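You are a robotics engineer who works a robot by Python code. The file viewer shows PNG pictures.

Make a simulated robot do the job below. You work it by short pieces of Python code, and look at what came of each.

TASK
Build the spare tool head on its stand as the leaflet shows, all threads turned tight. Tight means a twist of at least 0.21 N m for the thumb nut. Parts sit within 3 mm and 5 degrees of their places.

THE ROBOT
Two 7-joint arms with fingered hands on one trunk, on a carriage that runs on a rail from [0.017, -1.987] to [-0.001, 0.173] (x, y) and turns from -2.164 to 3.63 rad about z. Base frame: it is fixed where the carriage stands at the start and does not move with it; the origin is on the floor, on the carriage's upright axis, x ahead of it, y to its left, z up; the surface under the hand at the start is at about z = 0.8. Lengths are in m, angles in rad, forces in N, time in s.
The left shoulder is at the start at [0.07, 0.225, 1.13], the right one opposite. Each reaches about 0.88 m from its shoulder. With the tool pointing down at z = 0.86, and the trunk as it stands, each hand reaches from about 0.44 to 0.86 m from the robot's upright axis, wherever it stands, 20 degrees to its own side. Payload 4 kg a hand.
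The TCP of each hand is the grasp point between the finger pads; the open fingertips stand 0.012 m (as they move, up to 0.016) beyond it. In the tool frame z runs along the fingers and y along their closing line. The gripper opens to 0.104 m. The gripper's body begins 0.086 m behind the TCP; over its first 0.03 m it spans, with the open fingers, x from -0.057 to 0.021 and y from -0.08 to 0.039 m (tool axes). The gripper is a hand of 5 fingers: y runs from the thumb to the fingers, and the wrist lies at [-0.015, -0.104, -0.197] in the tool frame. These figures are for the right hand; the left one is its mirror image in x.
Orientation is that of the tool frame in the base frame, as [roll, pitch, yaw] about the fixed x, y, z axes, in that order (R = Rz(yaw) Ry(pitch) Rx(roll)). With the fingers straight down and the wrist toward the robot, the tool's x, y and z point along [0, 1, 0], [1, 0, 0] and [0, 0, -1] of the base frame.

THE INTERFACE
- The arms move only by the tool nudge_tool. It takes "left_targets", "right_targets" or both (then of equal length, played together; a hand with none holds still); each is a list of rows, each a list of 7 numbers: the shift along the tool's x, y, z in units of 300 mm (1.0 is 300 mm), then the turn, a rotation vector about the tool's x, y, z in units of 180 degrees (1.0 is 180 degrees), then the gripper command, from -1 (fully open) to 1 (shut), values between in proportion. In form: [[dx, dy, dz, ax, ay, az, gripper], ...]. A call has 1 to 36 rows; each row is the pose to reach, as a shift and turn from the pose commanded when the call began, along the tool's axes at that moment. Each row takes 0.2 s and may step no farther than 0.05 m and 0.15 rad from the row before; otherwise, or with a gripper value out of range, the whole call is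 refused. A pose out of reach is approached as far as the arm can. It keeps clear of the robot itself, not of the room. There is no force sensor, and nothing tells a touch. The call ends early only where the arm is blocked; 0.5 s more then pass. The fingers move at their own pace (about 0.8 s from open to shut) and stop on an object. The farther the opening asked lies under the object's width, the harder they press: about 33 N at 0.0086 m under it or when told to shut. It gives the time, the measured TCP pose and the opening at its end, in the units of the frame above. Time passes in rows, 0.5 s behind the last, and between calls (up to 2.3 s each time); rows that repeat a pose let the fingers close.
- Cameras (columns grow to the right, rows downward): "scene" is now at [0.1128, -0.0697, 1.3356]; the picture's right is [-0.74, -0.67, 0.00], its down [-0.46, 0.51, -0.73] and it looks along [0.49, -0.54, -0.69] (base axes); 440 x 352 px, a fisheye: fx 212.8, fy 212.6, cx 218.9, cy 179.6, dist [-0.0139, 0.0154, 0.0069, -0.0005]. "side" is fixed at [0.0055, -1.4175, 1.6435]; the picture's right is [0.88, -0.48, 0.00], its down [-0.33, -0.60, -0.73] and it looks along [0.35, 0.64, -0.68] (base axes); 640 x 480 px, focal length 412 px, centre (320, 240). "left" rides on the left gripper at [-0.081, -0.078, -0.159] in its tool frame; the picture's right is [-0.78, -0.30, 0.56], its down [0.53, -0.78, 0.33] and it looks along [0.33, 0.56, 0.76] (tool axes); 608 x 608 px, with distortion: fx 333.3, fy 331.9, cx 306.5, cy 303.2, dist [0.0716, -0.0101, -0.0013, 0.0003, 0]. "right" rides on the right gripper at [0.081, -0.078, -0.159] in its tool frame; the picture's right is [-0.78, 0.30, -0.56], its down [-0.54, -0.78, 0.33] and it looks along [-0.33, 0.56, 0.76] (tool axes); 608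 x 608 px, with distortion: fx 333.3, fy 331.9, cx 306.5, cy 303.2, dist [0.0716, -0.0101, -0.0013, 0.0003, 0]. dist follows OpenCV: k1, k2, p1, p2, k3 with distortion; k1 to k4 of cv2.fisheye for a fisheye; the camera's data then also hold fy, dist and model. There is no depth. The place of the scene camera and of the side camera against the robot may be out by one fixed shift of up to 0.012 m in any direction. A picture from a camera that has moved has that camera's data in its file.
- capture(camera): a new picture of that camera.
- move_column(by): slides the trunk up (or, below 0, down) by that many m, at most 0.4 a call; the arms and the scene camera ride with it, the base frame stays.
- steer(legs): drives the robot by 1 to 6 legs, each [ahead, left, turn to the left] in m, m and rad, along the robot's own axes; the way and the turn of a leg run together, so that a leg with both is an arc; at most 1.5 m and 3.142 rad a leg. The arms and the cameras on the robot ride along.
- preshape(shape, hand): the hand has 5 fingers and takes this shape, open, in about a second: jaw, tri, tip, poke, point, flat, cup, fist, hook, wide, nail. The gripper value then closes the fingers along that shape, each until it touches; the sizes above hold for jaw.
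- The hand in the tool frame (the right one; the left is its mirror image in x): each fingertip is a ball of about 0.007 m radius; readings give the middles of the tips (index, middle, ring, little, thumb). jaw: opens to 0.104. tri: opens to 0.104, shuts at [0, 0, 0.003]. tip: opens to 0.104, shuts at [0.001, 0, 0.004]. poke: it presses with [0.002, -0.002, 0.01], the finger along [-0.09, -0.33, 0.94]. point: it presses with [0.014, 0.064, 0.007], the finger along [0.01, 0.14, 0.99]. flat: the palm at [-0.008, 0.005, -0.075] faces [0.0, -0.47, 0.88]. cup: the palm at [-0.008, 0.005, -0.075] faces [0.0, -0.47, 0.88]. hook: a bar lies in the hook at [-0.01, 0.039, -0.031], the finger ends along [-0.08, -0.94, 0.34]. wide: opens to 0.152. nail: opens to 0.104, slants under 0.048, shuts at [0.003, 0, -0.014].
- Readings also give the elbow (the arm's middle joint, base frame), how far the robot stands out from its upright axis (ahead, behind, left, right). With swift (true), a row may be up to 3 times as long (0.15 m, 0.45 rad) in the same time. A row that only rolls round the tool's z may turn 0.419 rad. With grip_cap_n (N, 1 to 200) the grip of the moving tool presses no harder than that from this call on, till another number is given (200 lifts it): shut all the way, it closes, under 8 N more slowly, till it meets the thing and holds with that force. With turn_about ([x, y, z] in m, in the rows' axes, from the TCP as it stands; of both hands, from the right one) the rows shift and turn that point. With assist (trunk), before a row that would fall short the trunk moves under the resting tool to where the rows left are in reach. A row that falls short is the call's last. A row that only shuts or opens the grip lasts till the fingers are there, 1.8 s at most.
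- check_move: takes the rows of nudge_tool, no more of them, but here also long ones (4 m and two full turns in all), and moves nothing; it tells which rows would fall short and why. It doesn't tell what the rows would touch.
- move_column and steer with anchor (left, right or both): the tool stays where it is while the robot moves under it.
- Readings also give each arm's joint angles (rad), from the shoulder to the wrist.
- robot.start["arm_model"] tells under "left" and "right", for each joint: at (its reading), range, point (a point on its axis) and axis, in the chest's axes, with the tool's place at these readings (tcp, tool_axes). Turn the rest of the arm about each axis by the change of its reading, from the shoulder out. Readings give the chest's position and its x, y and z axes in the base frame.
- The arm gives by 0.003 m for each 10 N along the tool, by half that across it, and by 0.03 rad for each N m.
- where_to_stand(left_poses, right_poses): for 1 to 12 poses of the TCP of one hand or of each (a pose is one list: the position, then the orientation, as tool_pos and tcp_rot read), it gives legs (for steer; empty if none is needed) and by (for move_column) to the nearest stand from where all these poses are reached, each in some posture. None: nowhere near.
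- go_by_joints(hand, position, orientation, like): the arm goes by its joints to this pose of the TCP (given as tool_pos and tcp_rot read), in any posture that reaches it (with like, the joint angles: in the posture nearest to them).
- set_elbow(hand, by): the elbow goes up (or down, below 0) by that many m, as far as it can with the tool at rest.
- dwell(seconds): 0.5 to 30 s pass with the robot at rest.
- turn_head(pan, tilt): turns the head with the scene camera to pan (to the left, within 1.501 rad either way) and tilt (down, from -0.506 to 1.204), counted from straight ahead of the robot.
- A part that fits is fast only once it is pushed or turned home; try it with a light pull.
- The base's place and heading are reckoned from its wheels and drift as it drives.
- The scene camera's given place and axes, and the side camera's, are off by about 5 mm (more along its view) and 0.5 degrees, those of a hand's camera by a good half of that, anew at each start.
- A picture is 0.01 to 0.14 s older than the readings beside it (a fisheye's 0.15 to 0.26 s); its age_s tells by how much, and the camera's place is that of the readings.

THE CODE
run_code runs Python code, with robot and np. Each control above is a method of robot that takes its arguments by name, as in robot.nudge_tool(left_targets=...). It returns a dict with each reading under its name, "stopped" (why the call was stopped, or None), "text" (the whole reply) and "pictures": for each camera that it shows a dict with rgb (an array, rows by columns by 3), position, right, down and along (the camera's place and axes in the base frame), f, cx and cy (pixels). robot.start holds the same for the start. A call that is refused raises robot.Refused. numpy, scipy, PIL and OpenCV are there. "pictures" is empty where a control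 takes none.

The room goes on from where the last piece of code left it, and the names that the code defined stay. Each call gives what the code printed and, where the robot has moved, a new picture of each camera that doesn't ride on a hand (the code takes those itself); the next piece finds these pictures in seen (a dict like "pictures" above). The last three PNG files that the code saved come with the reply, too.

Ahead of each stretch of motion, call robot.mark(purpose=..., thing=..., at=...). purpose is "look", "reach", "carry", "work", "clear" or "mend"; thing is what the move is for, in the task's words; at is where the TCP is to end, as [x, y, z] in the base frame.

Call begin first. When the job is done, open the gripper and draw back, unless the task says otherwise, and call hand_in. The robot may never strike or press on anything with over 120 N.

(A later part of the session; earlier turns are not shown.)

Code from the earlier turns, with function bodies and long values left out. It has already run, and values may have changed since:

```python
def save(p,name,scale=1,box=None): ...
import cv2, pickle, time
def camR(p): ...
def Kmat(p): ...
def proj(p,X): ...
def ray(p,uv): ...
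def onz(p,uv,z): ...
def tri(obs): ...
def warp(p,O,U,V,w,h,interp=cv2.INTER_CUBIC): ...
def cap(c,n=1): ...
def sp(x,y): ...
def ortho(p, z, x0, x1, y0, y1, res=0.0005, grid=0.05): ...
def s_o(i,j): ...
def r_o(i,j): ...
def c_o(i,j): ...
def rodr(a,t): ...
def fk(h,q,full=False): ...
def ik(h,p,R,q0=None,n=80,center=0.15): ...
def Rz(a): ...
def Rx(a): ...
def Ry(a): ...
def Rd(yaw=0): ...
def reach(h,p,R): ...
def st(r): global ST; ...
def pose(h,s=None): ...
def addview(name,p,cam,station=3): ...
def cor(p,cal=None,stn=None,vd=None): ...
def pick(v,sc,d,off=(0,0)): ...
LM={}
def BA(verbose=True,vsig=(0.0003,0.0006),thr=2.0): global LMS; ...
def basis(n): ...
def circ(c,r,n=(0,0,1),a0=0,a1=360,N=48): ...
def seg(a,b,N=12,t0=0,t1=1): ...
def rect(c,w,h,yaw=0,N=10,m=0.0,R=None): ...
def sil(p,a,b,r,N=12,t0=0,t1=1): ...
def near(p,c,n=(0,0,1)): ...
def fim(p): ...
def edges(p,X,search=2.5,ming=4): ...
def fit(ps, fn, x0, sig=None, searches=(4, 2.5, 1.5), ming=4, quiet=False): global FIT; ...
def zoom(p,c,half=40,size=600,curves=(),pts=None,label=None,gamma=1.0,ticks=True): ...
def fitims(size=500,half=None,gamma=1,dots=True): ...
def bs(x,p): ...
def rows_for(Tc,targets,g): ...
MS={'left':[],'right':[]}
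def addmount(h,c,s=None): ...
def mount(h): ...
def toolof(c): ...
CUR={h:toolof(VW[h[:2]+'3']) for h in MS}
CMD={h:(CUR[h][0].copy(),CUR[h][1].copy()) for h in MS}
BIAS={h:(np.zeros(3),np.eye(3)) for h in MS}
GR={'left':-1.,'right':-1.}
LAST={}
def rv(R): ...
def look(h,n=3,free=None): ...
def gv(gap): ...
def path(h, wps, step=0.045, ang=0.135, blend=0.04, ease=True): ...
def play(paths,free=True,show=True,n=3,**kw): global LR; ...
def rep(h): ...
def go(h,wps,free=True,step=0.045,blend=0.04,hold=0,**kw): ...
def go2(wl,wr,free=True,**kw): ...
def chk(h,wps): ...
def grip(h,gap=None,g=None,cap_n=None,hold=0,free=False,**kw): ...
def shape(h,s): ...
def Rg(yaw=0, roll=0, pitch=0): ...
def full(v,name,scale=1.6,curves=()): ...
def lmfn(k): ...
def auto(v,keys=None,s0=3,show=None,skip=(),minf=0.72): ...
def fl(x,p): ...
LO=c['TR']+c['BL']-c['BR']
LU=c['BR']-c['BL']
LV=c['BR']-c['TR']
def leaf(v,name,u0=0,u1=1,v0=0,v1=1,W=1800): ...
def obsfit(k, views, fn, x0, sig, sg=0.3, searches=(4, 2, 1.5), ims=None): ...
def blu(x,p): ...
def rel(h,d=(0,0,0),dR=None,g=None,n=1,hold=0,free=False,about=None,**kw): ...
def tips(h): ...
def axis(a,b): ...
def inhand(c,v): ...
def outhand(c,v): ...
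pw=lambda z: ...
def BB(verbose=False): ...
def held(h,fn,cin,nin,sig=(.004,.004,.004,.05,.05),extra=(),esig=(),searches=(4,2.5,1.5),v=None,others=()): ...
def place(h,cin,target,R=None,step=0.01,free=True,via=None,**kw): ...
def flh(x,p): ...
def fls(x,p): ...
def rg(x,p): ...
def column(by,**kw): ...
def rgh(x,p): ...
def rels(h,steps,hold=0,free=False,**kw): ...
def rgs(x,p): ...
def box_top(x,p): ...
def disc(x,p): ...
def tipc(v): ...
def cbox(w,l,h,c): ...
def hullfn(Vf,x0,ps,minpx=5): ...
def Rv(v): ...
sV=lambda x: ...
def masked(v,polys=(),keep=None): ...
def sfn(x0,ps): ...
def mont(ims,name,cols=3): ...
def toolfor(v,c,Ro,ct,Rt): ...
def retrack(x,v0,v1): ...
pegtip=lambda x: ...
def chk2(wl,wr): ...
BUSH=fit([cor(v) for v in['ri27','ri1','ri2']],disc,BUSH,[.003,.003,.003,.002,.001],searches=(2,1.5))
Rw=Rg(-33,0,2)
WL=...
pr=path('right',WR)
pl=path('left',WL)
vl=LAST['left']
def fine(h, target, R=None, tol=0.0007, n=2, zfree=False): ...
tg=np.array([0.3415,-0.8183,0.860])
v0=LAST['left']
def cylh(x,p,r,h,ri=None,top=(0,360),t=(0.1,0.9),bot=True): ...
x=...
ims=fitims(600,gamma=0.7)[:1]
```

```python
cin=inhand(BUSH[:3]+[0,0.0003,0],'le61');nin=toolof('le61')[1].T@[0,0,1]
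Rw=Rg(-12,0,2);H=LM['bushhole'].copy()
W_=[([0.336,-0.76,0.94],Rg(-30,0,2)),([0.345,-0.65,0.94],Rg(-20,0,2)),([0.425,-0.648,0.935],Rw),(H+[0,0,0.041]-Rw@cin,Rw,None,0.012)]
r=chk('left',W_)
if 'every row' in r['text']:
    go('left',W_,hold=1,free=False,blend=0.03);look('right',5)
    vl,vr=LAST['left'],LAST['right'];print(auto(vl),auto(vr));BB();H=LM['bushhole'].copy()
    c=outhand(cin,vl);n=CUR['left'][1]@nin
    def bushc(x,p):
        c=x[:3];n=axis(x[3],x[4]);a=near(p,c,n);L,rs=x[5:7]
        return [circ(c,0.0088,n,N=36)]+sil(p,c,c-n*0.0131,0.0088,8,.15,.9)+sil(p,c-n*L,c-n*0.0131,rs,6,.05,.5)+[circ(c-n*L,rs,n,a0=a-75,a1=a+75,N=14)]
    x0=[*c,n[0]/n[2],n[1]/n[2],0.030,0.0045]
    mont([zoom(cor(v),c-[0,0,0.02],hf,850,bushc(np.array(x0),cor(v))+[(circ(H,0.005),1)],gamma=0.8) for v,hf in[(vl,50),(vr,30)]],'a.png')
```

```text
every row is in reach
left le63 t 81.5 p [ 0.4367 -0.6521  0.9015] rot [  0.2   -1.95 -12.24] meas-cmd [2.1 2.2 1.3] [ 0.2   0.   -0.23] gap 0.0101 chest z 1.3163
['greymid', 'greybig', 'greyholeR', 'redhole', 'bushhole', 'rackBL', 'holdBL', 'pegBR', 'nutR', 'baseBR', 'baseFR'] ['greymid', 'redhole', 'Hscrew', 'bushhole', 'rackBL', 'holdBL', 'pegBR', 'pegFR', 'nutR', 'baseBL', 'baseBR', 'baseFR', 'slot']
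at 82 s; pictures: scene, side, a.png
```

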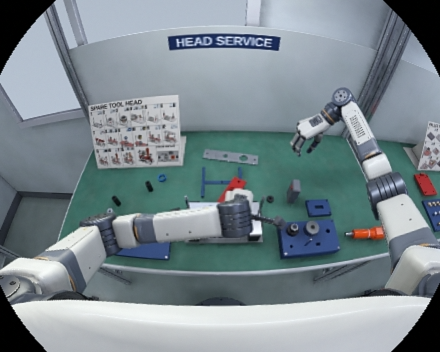

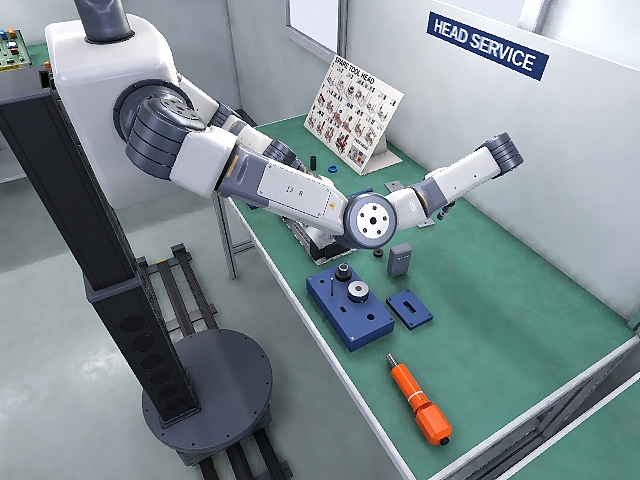

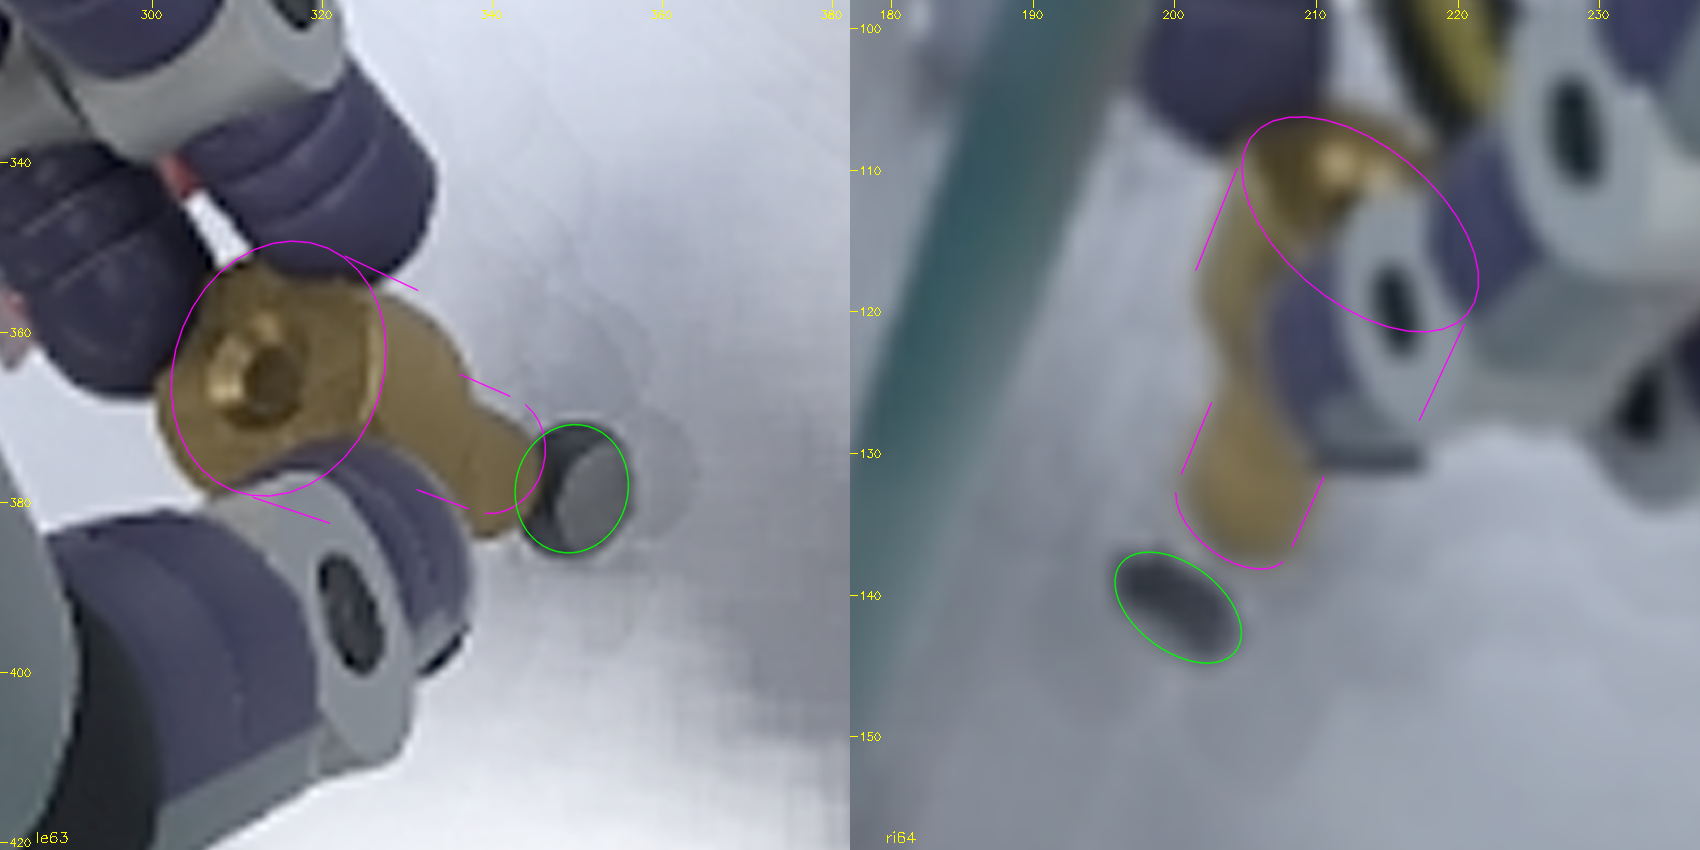

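```python
mL=[[[305,379],[318,371],[328,373],[338,384],[338,400],[300,400]],[[290,368],[302,366],[308,352],[312,350],[322,356],[327,354],[335,345],[300,330]]]
def bushc(x,p):
    c=x[:3];n=axis(x[3],x[4]);a=near(p,c,n);L,rs=x[5:7]
    o=[circ(c,0.0089,n,N=36)]+sil(p,c,c-n*0.0131,0.0089,8,.15,.9)+sil(p,c-n*L,c-n*0.0131,rs,6,.05,.4)+[circ(c-n*L,rs,n,a0=a-85,a1=a+85,N=18)]
    o+=[circ(c-n*0.0131,0.0089,n,a0=a+40,a1=a+85,N=8),circ(c-n*0.0131,0.0089,n,a0=a-85,a1=a-40,N=8)]
    return o
ps=[masked(vl,mL),masked(vr,[[[205,123],[207,117],[212,112],[218,108],[230,110],[230,133],[209,133]]])]
x0=np.array(x0);x0[:3]+=[-0.001,0.0003,0];x0[3]+=0.03
x=fit(ps,bushc,x0,[.003,.003,.003,.06,.06,.003,.0005],searches=(3,2,1.5));n=axis(*x[3:5]);print('tip',x[:3]-n*x[5],'hole',H,np.degrees(x[3:5]))
mont(fitims(850,gamma=0.8),'a.png');XB=x
xh=fit([cor(vl)],lambda x,p:[circ(x[:3],x[3])],[*H,0.005],[.002,.002,0,.001],searches=(2,1.5))
```

```text
fit [ 0.4363 -0.6514  0.9021  0.024  -0.0288  0.0317  0.0047] sd [ 0.2   0.22  0.32  8.65 10.52  0.47  0.16] inl 99/196 med 0.15
tip [ 0.4356 -0.6505  0.8705] hole [ 0.4352 -0.6525  0.8603] [ 1.3779 -1.6527]
fit [ 0.435  -0.6526  0.8603  0.0054] sd [0.12 0.13 0.   0.09] inl 40/48 med 0.10
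at 82 s; pictures: a.png
```

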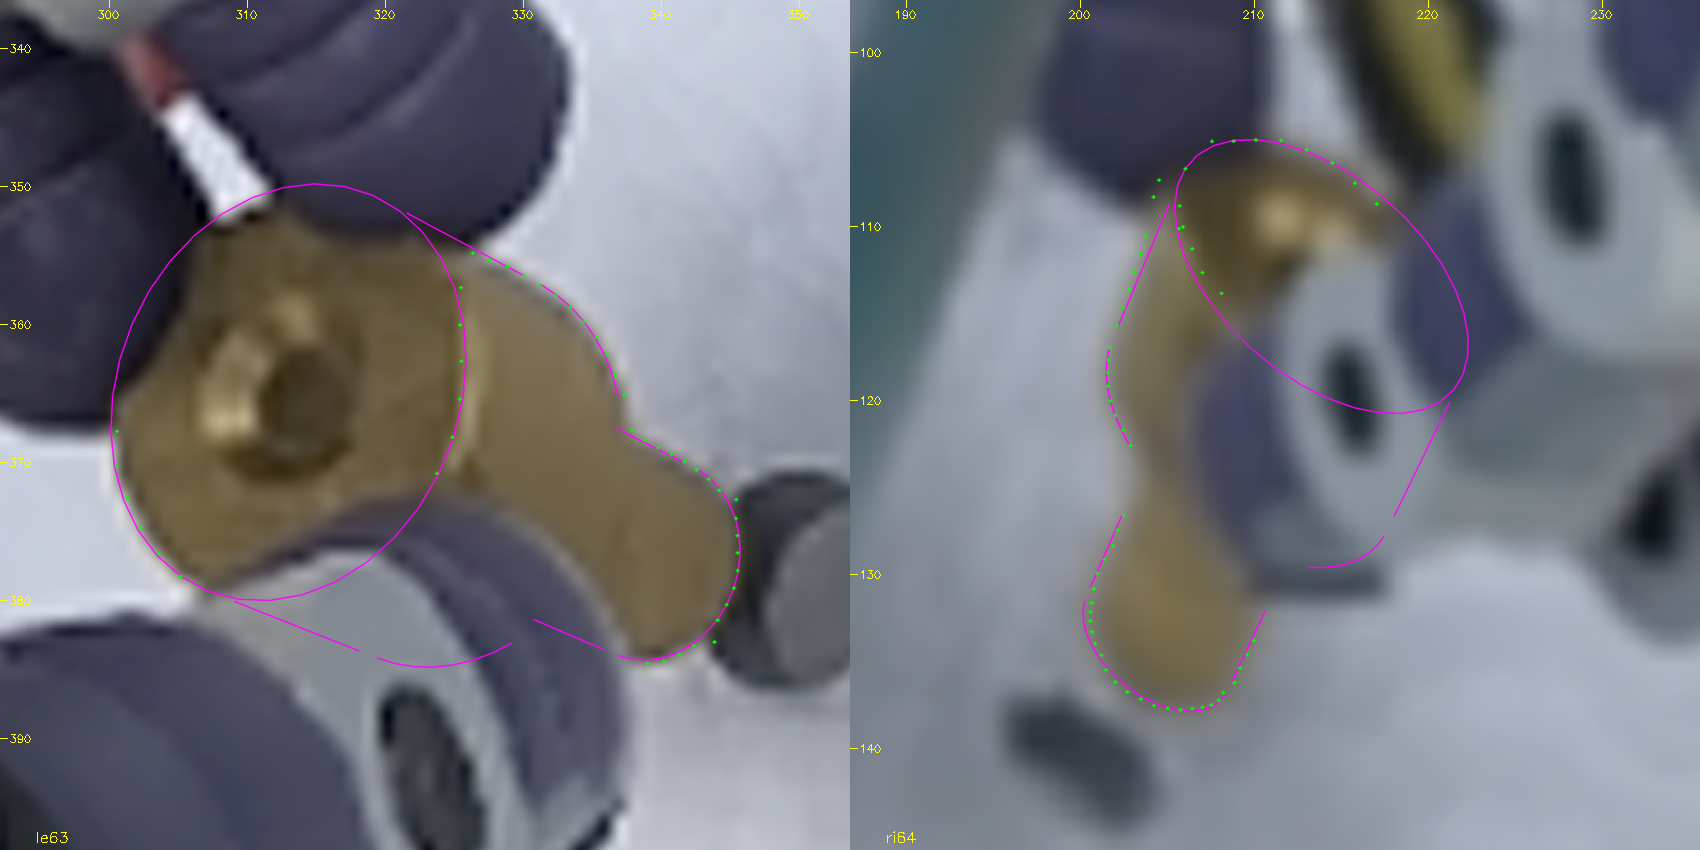

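```python
def upright(n):
    w=np.cross(n,[0,0,1]);s=np.linalg.norm(w);return Rv(w/(s+1e-12)*np.arcsin(s))
def retrackA(x,v0,v1):
    p0,Ra=toolof(v0);p1,Rb=toolof(v1);Q=Rb@Ra.T;y=np.array(x,float);y[:3]=p1+Q@(x[:3]-p0);n=Q@axis(*x[3:5]);y[3:5]=n[:2]/n[2];return y
tipB=lambda x:x[:3]-axis(*x[3:5])*x[5]
H=np.array([0.4351,-0.6526,0.8603])
rel('left',H+[0,0,0.003]-tipB(XB),dR=upright(axis(*XB[3:5])),about=tipB(XB),n=3,hold=2);look('right',5)
v0=vl;vl,vr=LAST['left'],LAST['right'];auto(vl,skip=['bushhole']);auto(vr,skip=['bushhole']);BB()
x0=retrackA(XB,v0,vl);print('tracked',tipB(x0));d=proj(cor(vr),x0[:3])-proj(ps[1],XB[:3])
ps=[masked(vl,mL),masked(vr,[np.array([[205,123],[207,117],[212,112],[218,108],[230,110],[230,133],[209,133]])+d])]
x=fit(ps,bushc,x0,[.002,.002,.002,.02,.02,0,0],searches=(2,1.5));print('tip',tipB(x),np.degrees(x[3:5]),LM['bushhole']);XB2=x
mont(fitims(700,gamma=0.8),'a.png')
```

```text
left le65 t 82.6 p [ 0.4359 -0.6537  0.8962] rot [ -1.33  -3.67 -11.71] meas-cmd [2.5 1.9 3.1] [0.   0.02 0.22] gap 0.0101 chest z 1.3163
tracked [ 0.4355 -0.653   0.8651]
fit [ 0.4353 -0.6526  0.896  -0.0046  0.001   0.0317  0.0047] sd [0.21 0.18 0.27 8.63 7.67 0.   0.  ] inl 85/196 med 0.22
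tip [ 0.4355 -0.6527  0.8644] [-0.2617  0.0564] [ 0.4353 -0.6525  0.8606]
at 83 s; pictures: scene, side, a.png
```

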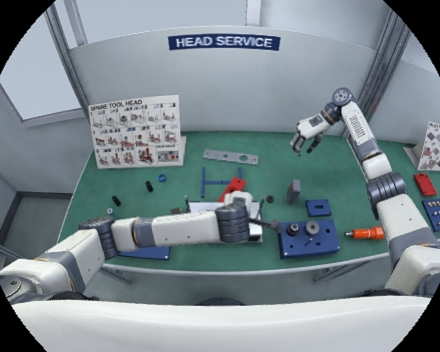

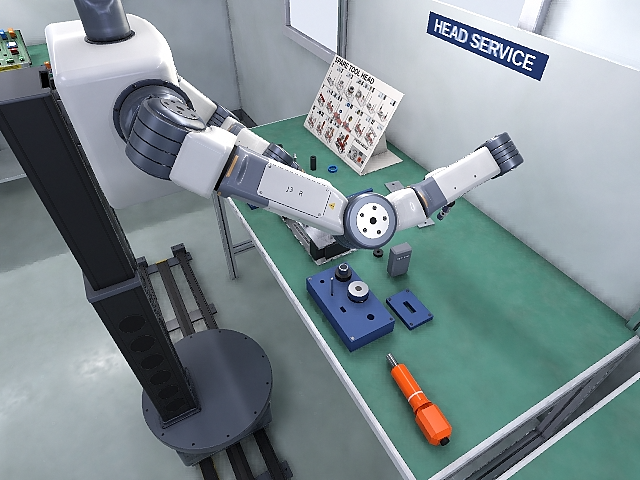

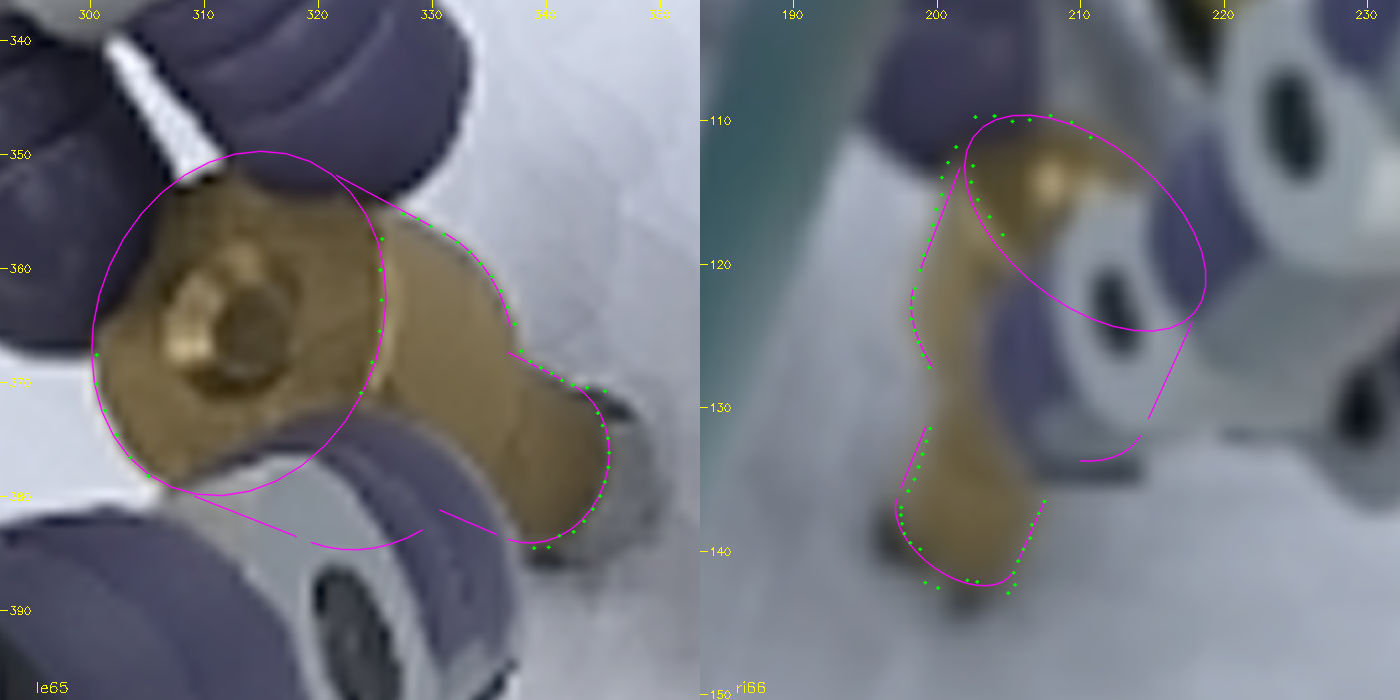

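```python
def lag(h): return (CUR[h][0]-CMD[h][0])*1000
l0=lag('left')
rels('left',[([-0.0002,0.0001,-0.009],5)]);print(tipB(retrackA(XB2,vl,LAST['left'])),tips('left'))
if lag('left')[2]-l0[2]<1.8:
    rels('left',[([0,0,-0.0145],4)],hold=1);print(tipB(retrackA(XB2,vl,LAST['left'])),tips('left'))
look('right');mont([zoom(cor(LAST[h]),H+[0,0,0.008],hf,700,gamma=0.8) for h,hf in[('left',40),('right',25)]],'a.png')
```

```text
left le67 t 84.1 p [ 0.4335 -0.6535  0.8876] rot [ -1.44  -3.58 -11.7 ] meas-cmd [0.3 2.  3.6] [-0.08  0.13  0.22] gap 0.0104 chest z 1.3164
[ 0.433  -0.6525  0.8558] [[-0.0092  0.0099  0.0038]
 [ 0.0093  0.0106  0.0032]
 [ 0.0011 -0.0142  0.0032]]
left le68 t 85.3 p [ 0.4351 -0.654   0.8787] rot [ -1.27  -4.24 -12.03] meas-cmd [1.9 1.5 9.1] [-0.05 -0.56 -0.09] gap 0.0111 chest z 1.3142
[ 0.435  -0.653   0.8468] [[-0.0088  0.0092  0.0031]
 [ 0.0093  0.0106  0.0032]
 [ 0.0014 -0.014   0.0021]]
at 85 s; pictures: scene, side, a.png
```

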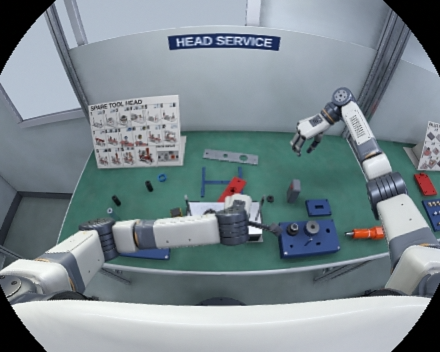

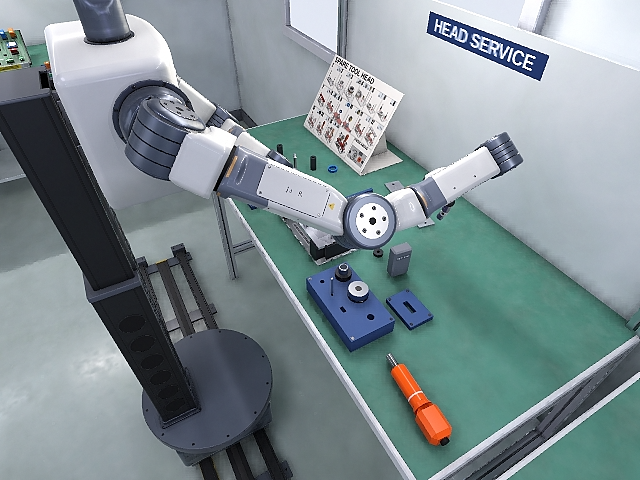

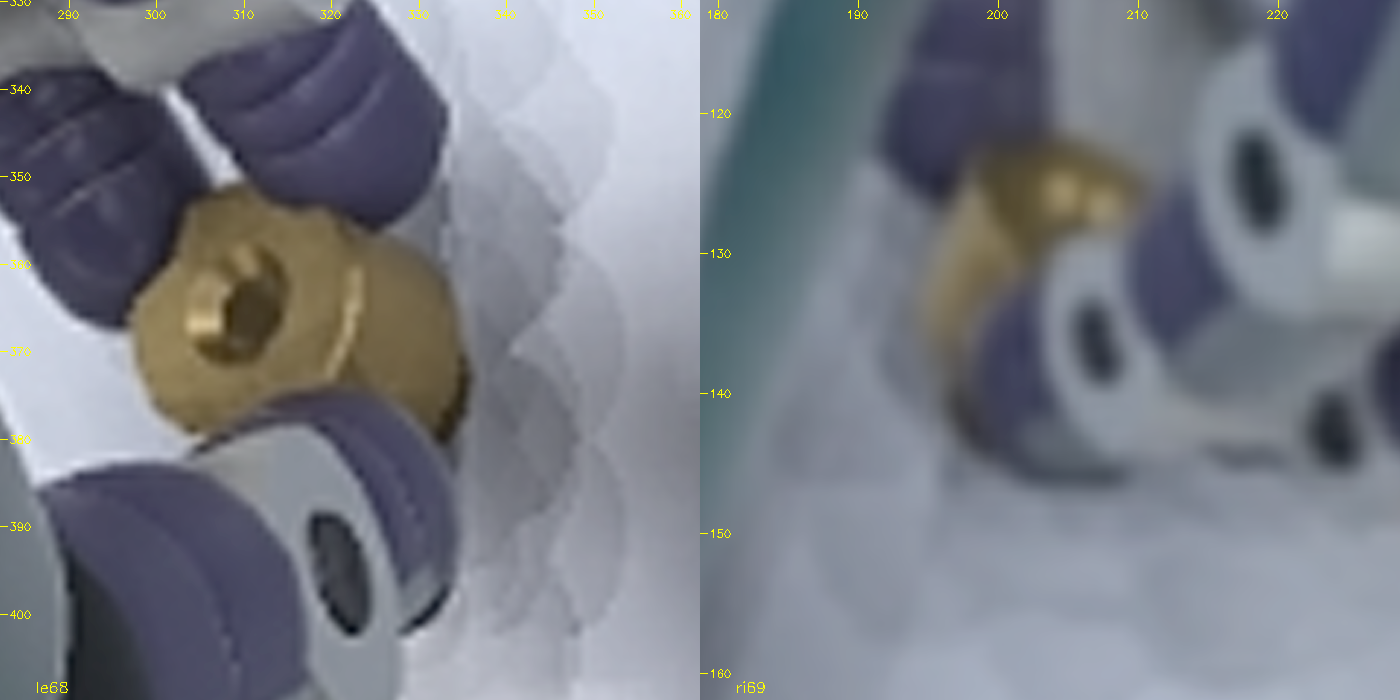

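```python
def bush2(x,p):
    c=x[:3];n=axis(x[3],x[4]);a=near(p,c,n)
    return [circ(c,0.0089,n,N=36)]+sil(p,c,c-n*0.0131,0.0089,8,.15,.9)+[circ(c-n*0.0131,0.0089,n,a0=a-85,a1=a+85,N=18)]
vl2,vr2=LAST['left'],LAST['right'];auto(vl2,skip=['bushhole']);auto(vr2,skip=['bushhole']);BB()
x0=retrackA(XB2,vl,vl2)[:5];print(x0);x0[1]+=0.002;x0[4]+=0.1
ps=[masked(vl2,[[[303,380],[318,373],[328,375],[338,386],[338,400],[300,400]],[[290,368],[298,366],[304,352],[310,350],[322,356],[327,355],[335,345],[300,330]]]),masked(vr2,[[[197,141],[199,134],[204,129],[210,126],[225,128],[225,150],[198,148]]])]
x=fit(ps,bush2,x0,[.003,.003,.003,.1,.1],searches=(3,2,1.5));n=axis(*x[3:5]);print(np.degrees(x[3:5]),x[:3]-n*0.0131,x[:3]-n*0.02)
mont(fitims(700,gamma=0.8),'a.png')
```

```text
[ 0.4345 -0.6529  0.8785 -0.0145  0.002 ]
fit [ 0.4349 -0.6525  0.8815 -0.0386  0.06  ] sd [ 0.24  0.22  0.29 30.16 25.42] inl 45/140 med 0.20
[-2.2127  3.4391] [ 0.4354 -0.6533  0.8684] [ 0.4356 -0.6537  0.8615]
at 85 s; pictures: a.png
```

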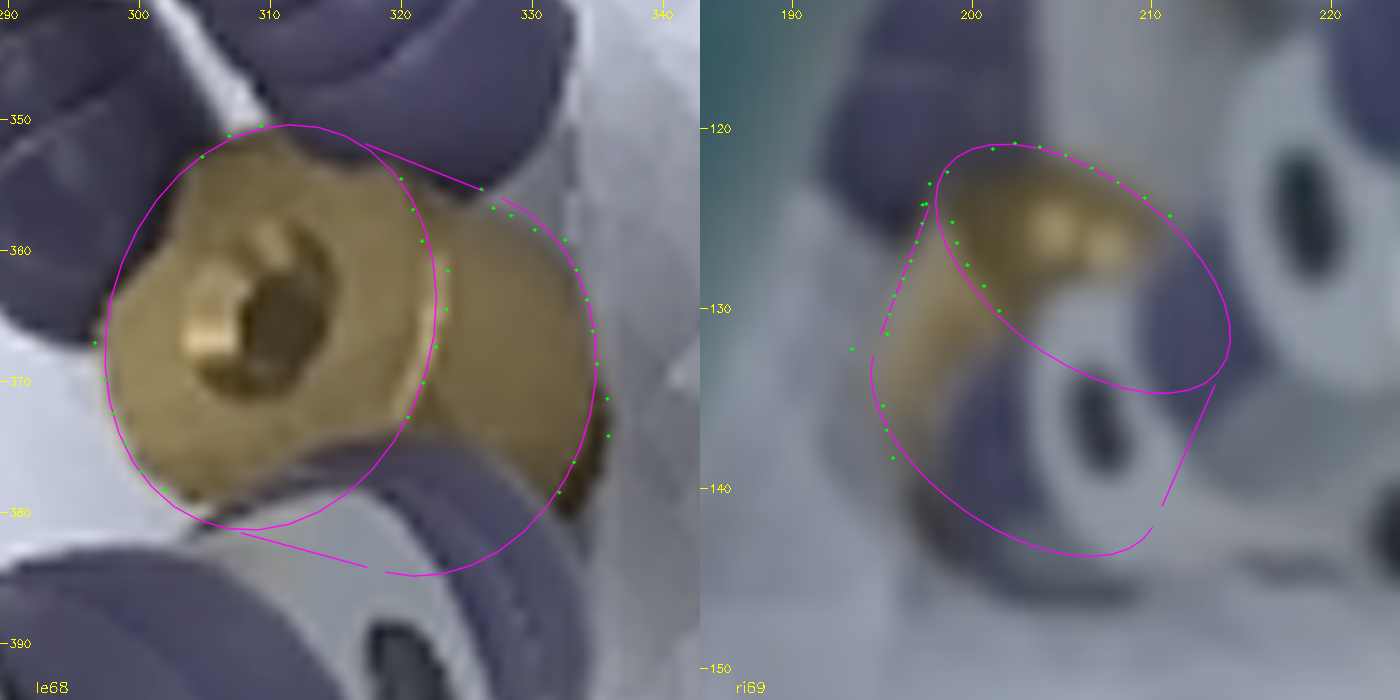

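```python
def leafim(v,u0,u1,v0,v1,W=640):
    H=int(W*(v1-v0)*np.linalg.norm(LV)/((u1-u0)*np.linalg.norm(LU)));return warp(cor(v),LO+LU*u0+LV*v0,LU*(u1-u0)/W,LV*(v1-v0)/H,W,H,cv2.INTER_LANCZOS4)
mont([leafim('le12',0.52,0.72,0.69,0.97),leafim('le26',0.52,0.72,0.69,0.97),leafim('le12',0.65,0.85,0.42,0.70),leafim('le12',0.48,0.68,0.14,0.42),leafim('le0',0.48,0.68,0.10,0.38),leafim('le1',0.66,0.86,0.14,0.42)],'a.png')
```

```text
at 85 s; pictures: a.png
```

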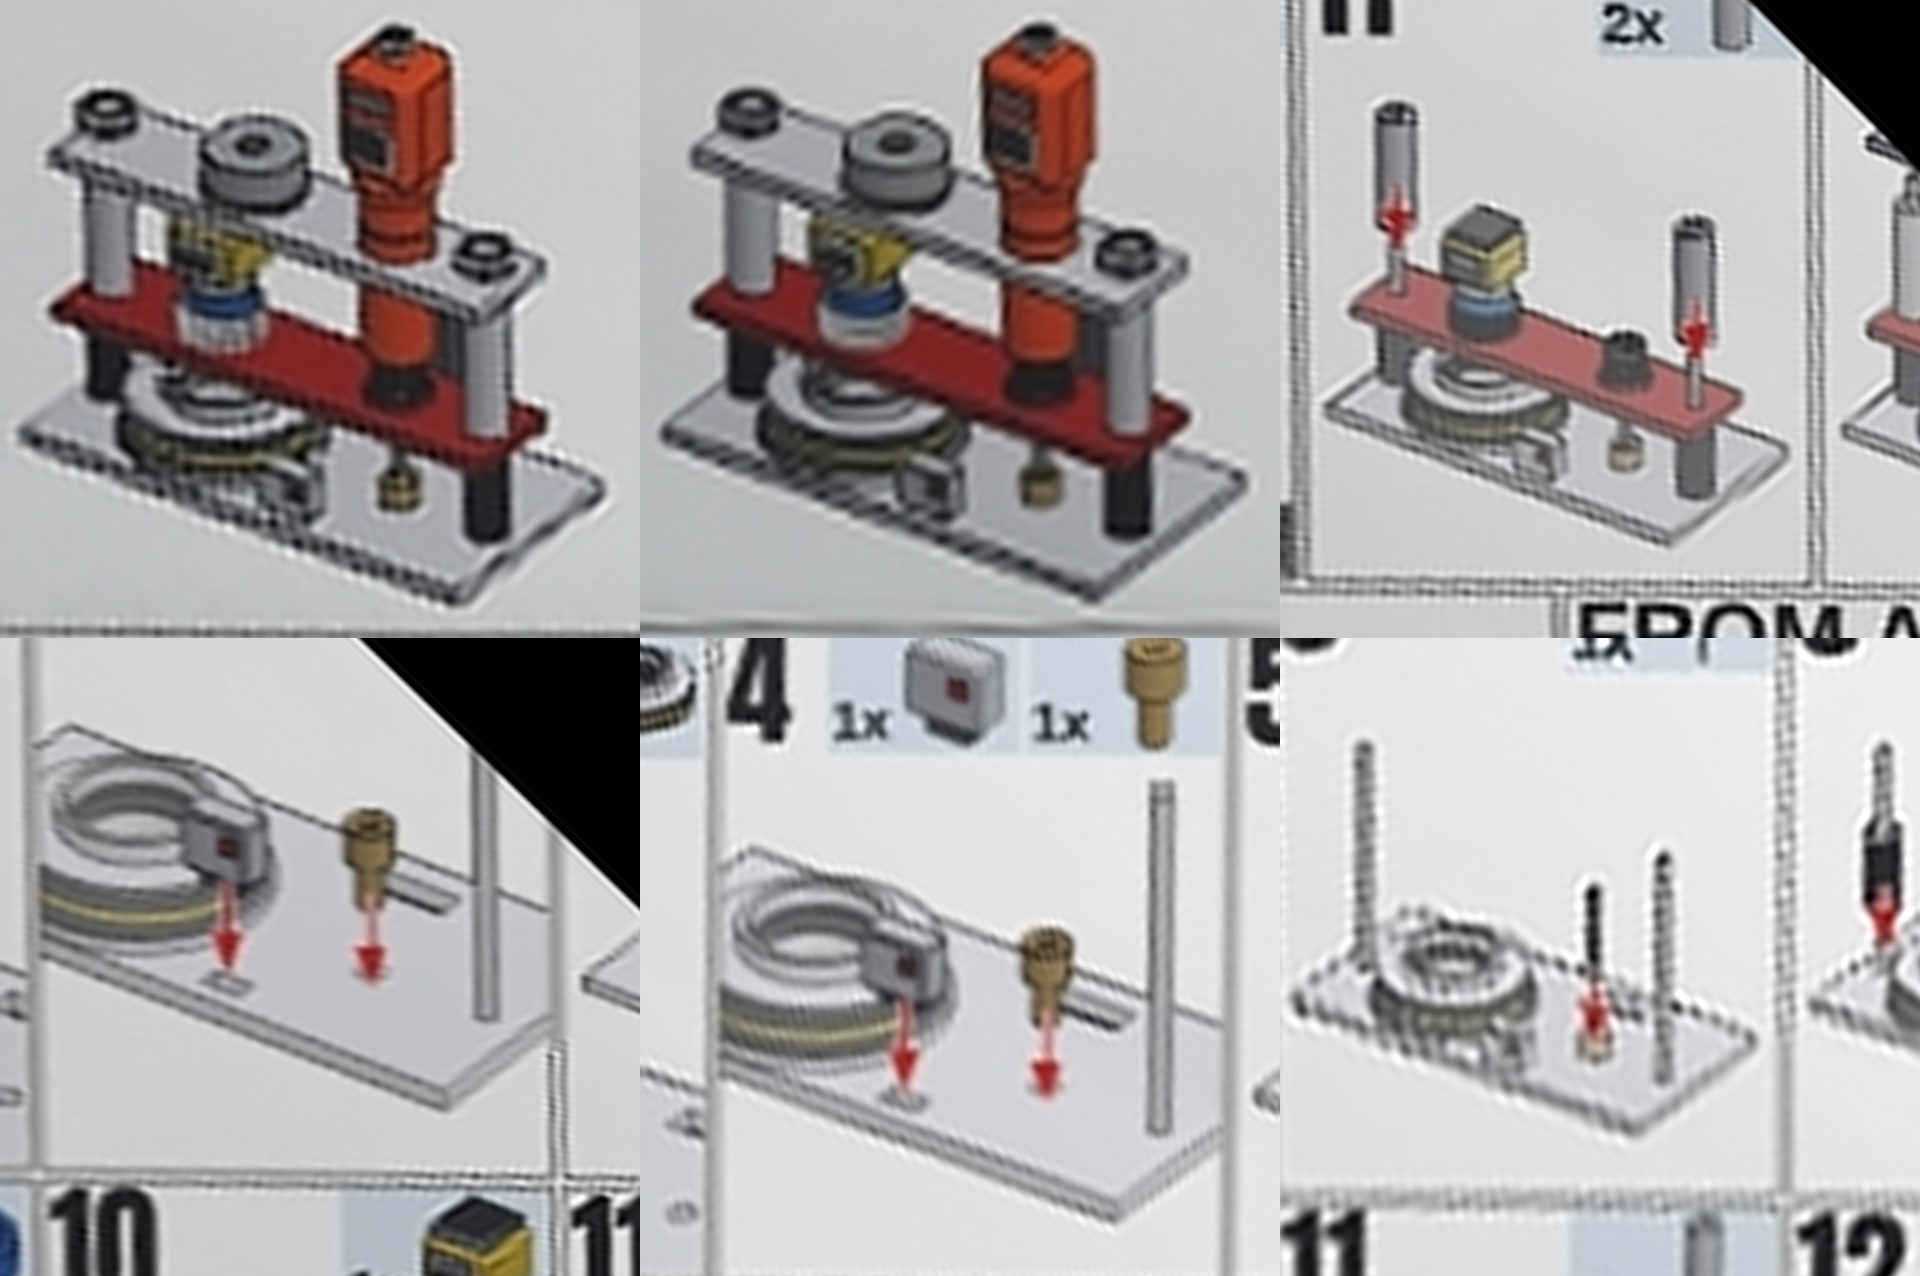

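```python
robot.mark(purpose='mend',thing='brass bush (step 4)',at=[0.435,-0.653,0.879])
rels('left',[([0,0,0.0075],2),([0,0,0],1,gv(0.028))],hold=3);look('right')
vl2,vr2=LAST['left'],LAST['right']
mont([zoom(cor(LAST[h]),H+[0,0,0.008],hf,700,bush2(np.r_[H+[0,0,0.0135],0,0],cor(LAST[h])),gamma=0.8) for h,hf in[('left',40),('right',25)]],'a.png')
```

```text
left le70 t 87.2 p [ 0.4343 -0.653   0.8791] rot [ -1.11  -3.79 -11.83] meas-cmd [1.1 2.5 2. ] [ 0.2  -0.14  0.12] gap 0.0303 chest z 1.315
at 87 s; pictures: scene, side, a.png
```

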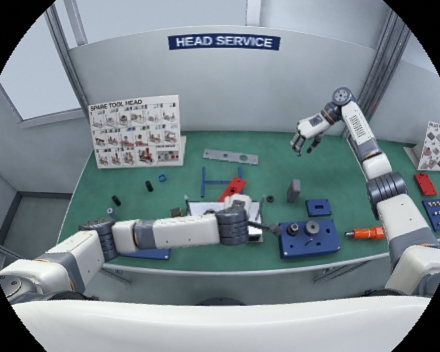

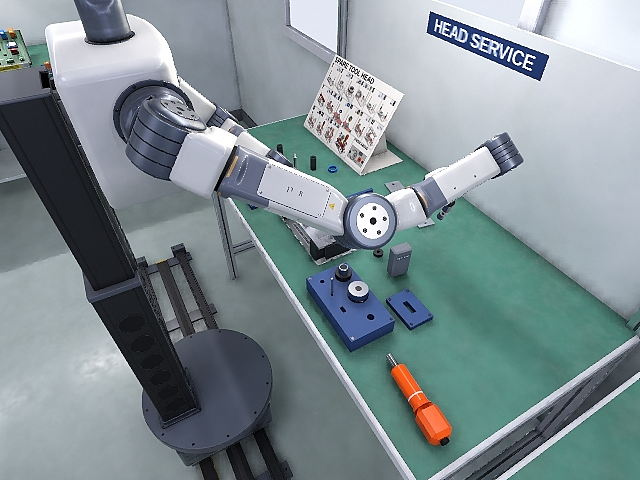

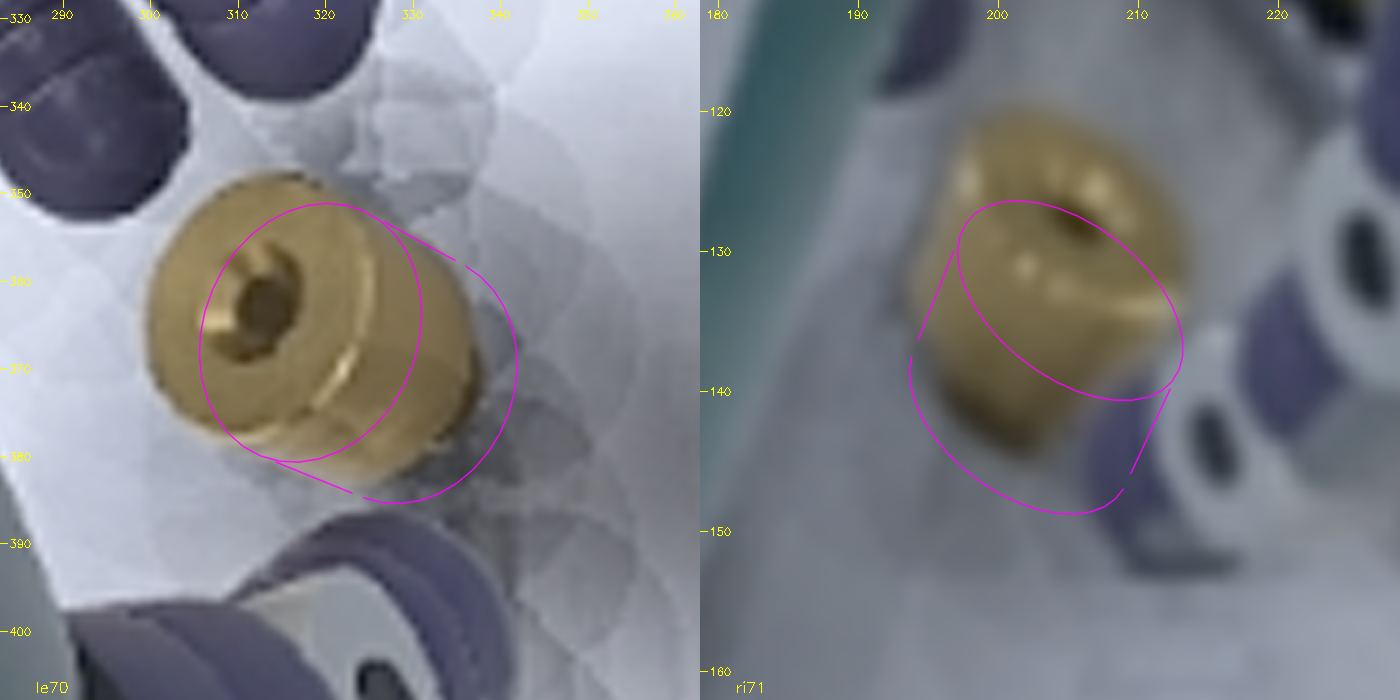

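```python
auto(vl2,skip=['bushhole']);auto(vr2,skip=['bushhole']);BB()
ps=[cor(vl2),masked(vr2,[[[206,146],[208,139],[214,135],[225,135],[225,155],[206,155]]])]
def bush3(x,p):
    c=x[:3];n=axis(x[3],x[4]);a=near(p,c,n);r,h=x[5:7]
    return [circ(c-n*0.0005,r,n,a0=a+90,a1=a+270,N=24)]+sil(p,c,c-n*h,r,10,.1,.9)+[circ(c-n*h,r,n,a0=a-85,a1=a-25,N=10),circ(c-n*h,r,n,a0=a+25,a1=a+85,N=10)]
x=fit(ps,bush3,[0.435,-0.6528,0.881,0,0,0.009,0.0131],[.003,.003,.003,.1,.1,.0005,.001],searches=(3,2,1.5));n=axis(*x[3:5]);print(np.degrees(x[3:5]),x[:3]-n*0.0131,x[:3]-n*0.02,LM['bushhole'])
ims=fitims(600,gamma=0.8)
xx=fit([cor('le60'),cor('le58'),cor('ri27'),cor('ri1')],bush3,[*BUSH[:3],0,0,0.009,0.0131],[.003,.003,.003,.1,.1,.0005,.001],searches=(2,1.5))
ims+=[zoom(cor(v),H,hf,600,gamma=0.8) for v,hf in[('le63',16),('le17',14),('le18',18),('ri59',10),('le58',12)]][:4]
mont(ims,'a.png')
```

```text
fit [ 0.435  -0.653   0.8823  0.0163 -0.0081  0.0089  0.0138] sd [ 0.24  0.19  0.25 34.16 24.43  0.09  0.41] inl 103/128 med 0.12
[ 0.9333 -0.462 ] [ 0.4348 -0.6529  0.8692] [ 0.4347 -0.6528  0.8623] [ 0.4352 -0.6527  0.8604]
fit [ 0.3415 -0.8184  0.8618  0.0034 -0.0024  0.0086  0.0148] sd [ 0.15  0.12  0.25 18.95 13.74  0.06  0.41] inl 202/256 med 0.19
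at 87 s; pictures: a.png
```

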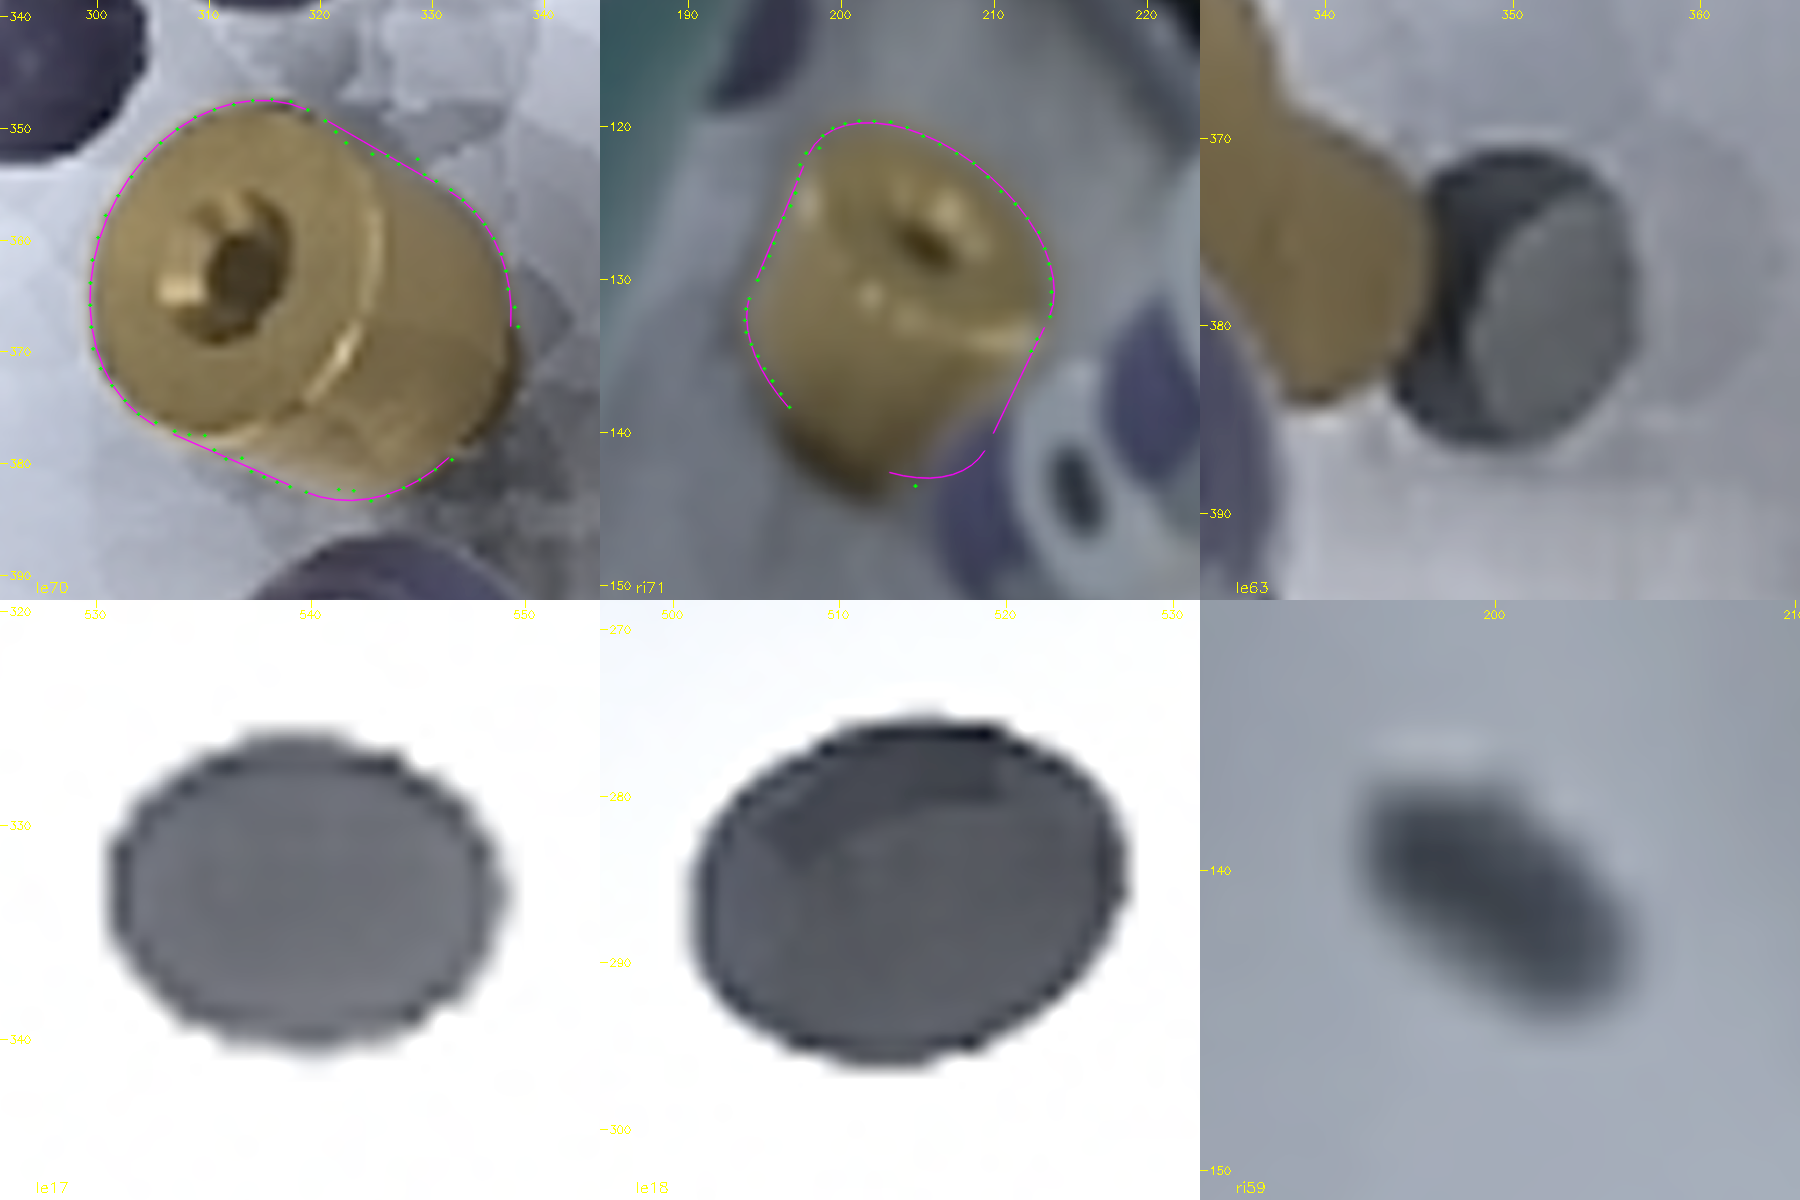

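```python
robot.mark(purpose='work',thing='brass bush (step 4)',at=[0.435,-0.653,0.874])
XB3=x.copy()
rels('left',[([0.0005,0.0002,0.003],1),([0,0,0],1),([0,0,0],1,1),([0,0,0],3)],grip_cap_n=33);print(tips('left'));va=LAST['left']
ims=[zoom(cor(va),CUR['left'][0]-[0,0,0.006],35,600,gamma=0.8)]
rels('left',[([0,0,-0.012],5)],hold=1);print(tips('left'));look('right')
ims+=[zoom(cor(LAST['left']),CUR['left'][0]-[0,0,0.006],35,600,gamma=0.8),zoom(cor(LAST['right']),H+[0,0,0.008],25,600,bush2(np.r_[H+[0,0,0.0138],0,0],cor(LAST['right'])),gamma=0.8)]
mont(ims,'a.png')
```

```text
left le72 t 89.8 p [ 0.4354 -0.6525  0.8806] rot [ -0.98  -3.84 -11.84] meas-cmd [1.7 2.8 0.5] [ 0.31 -0.22  0.12] gap 0.0101 chest z 1.315
[[-0.0087  0.0107  0.0024]
 [ 0.0094  0.0096  0.0033]
 [-0.0007 -0.0133  0.0018]]
left le73 t 91.2 p [ 0.4349 -0.6534  0.8777] rot [ -1.12  -4.47 -11.88] meas-cmd [1.2 1.9 9.6] [ 0.05 -0.81  0.07] gap 0.0074 chest z 1.3143
[[-0.011   0.0068  0.0024]
 [ 0.0082  0.0108  0.0045]
 [ 0.0027 -0.012   0.0026]]
at 91 s; pictures: scene, side, a.png
```

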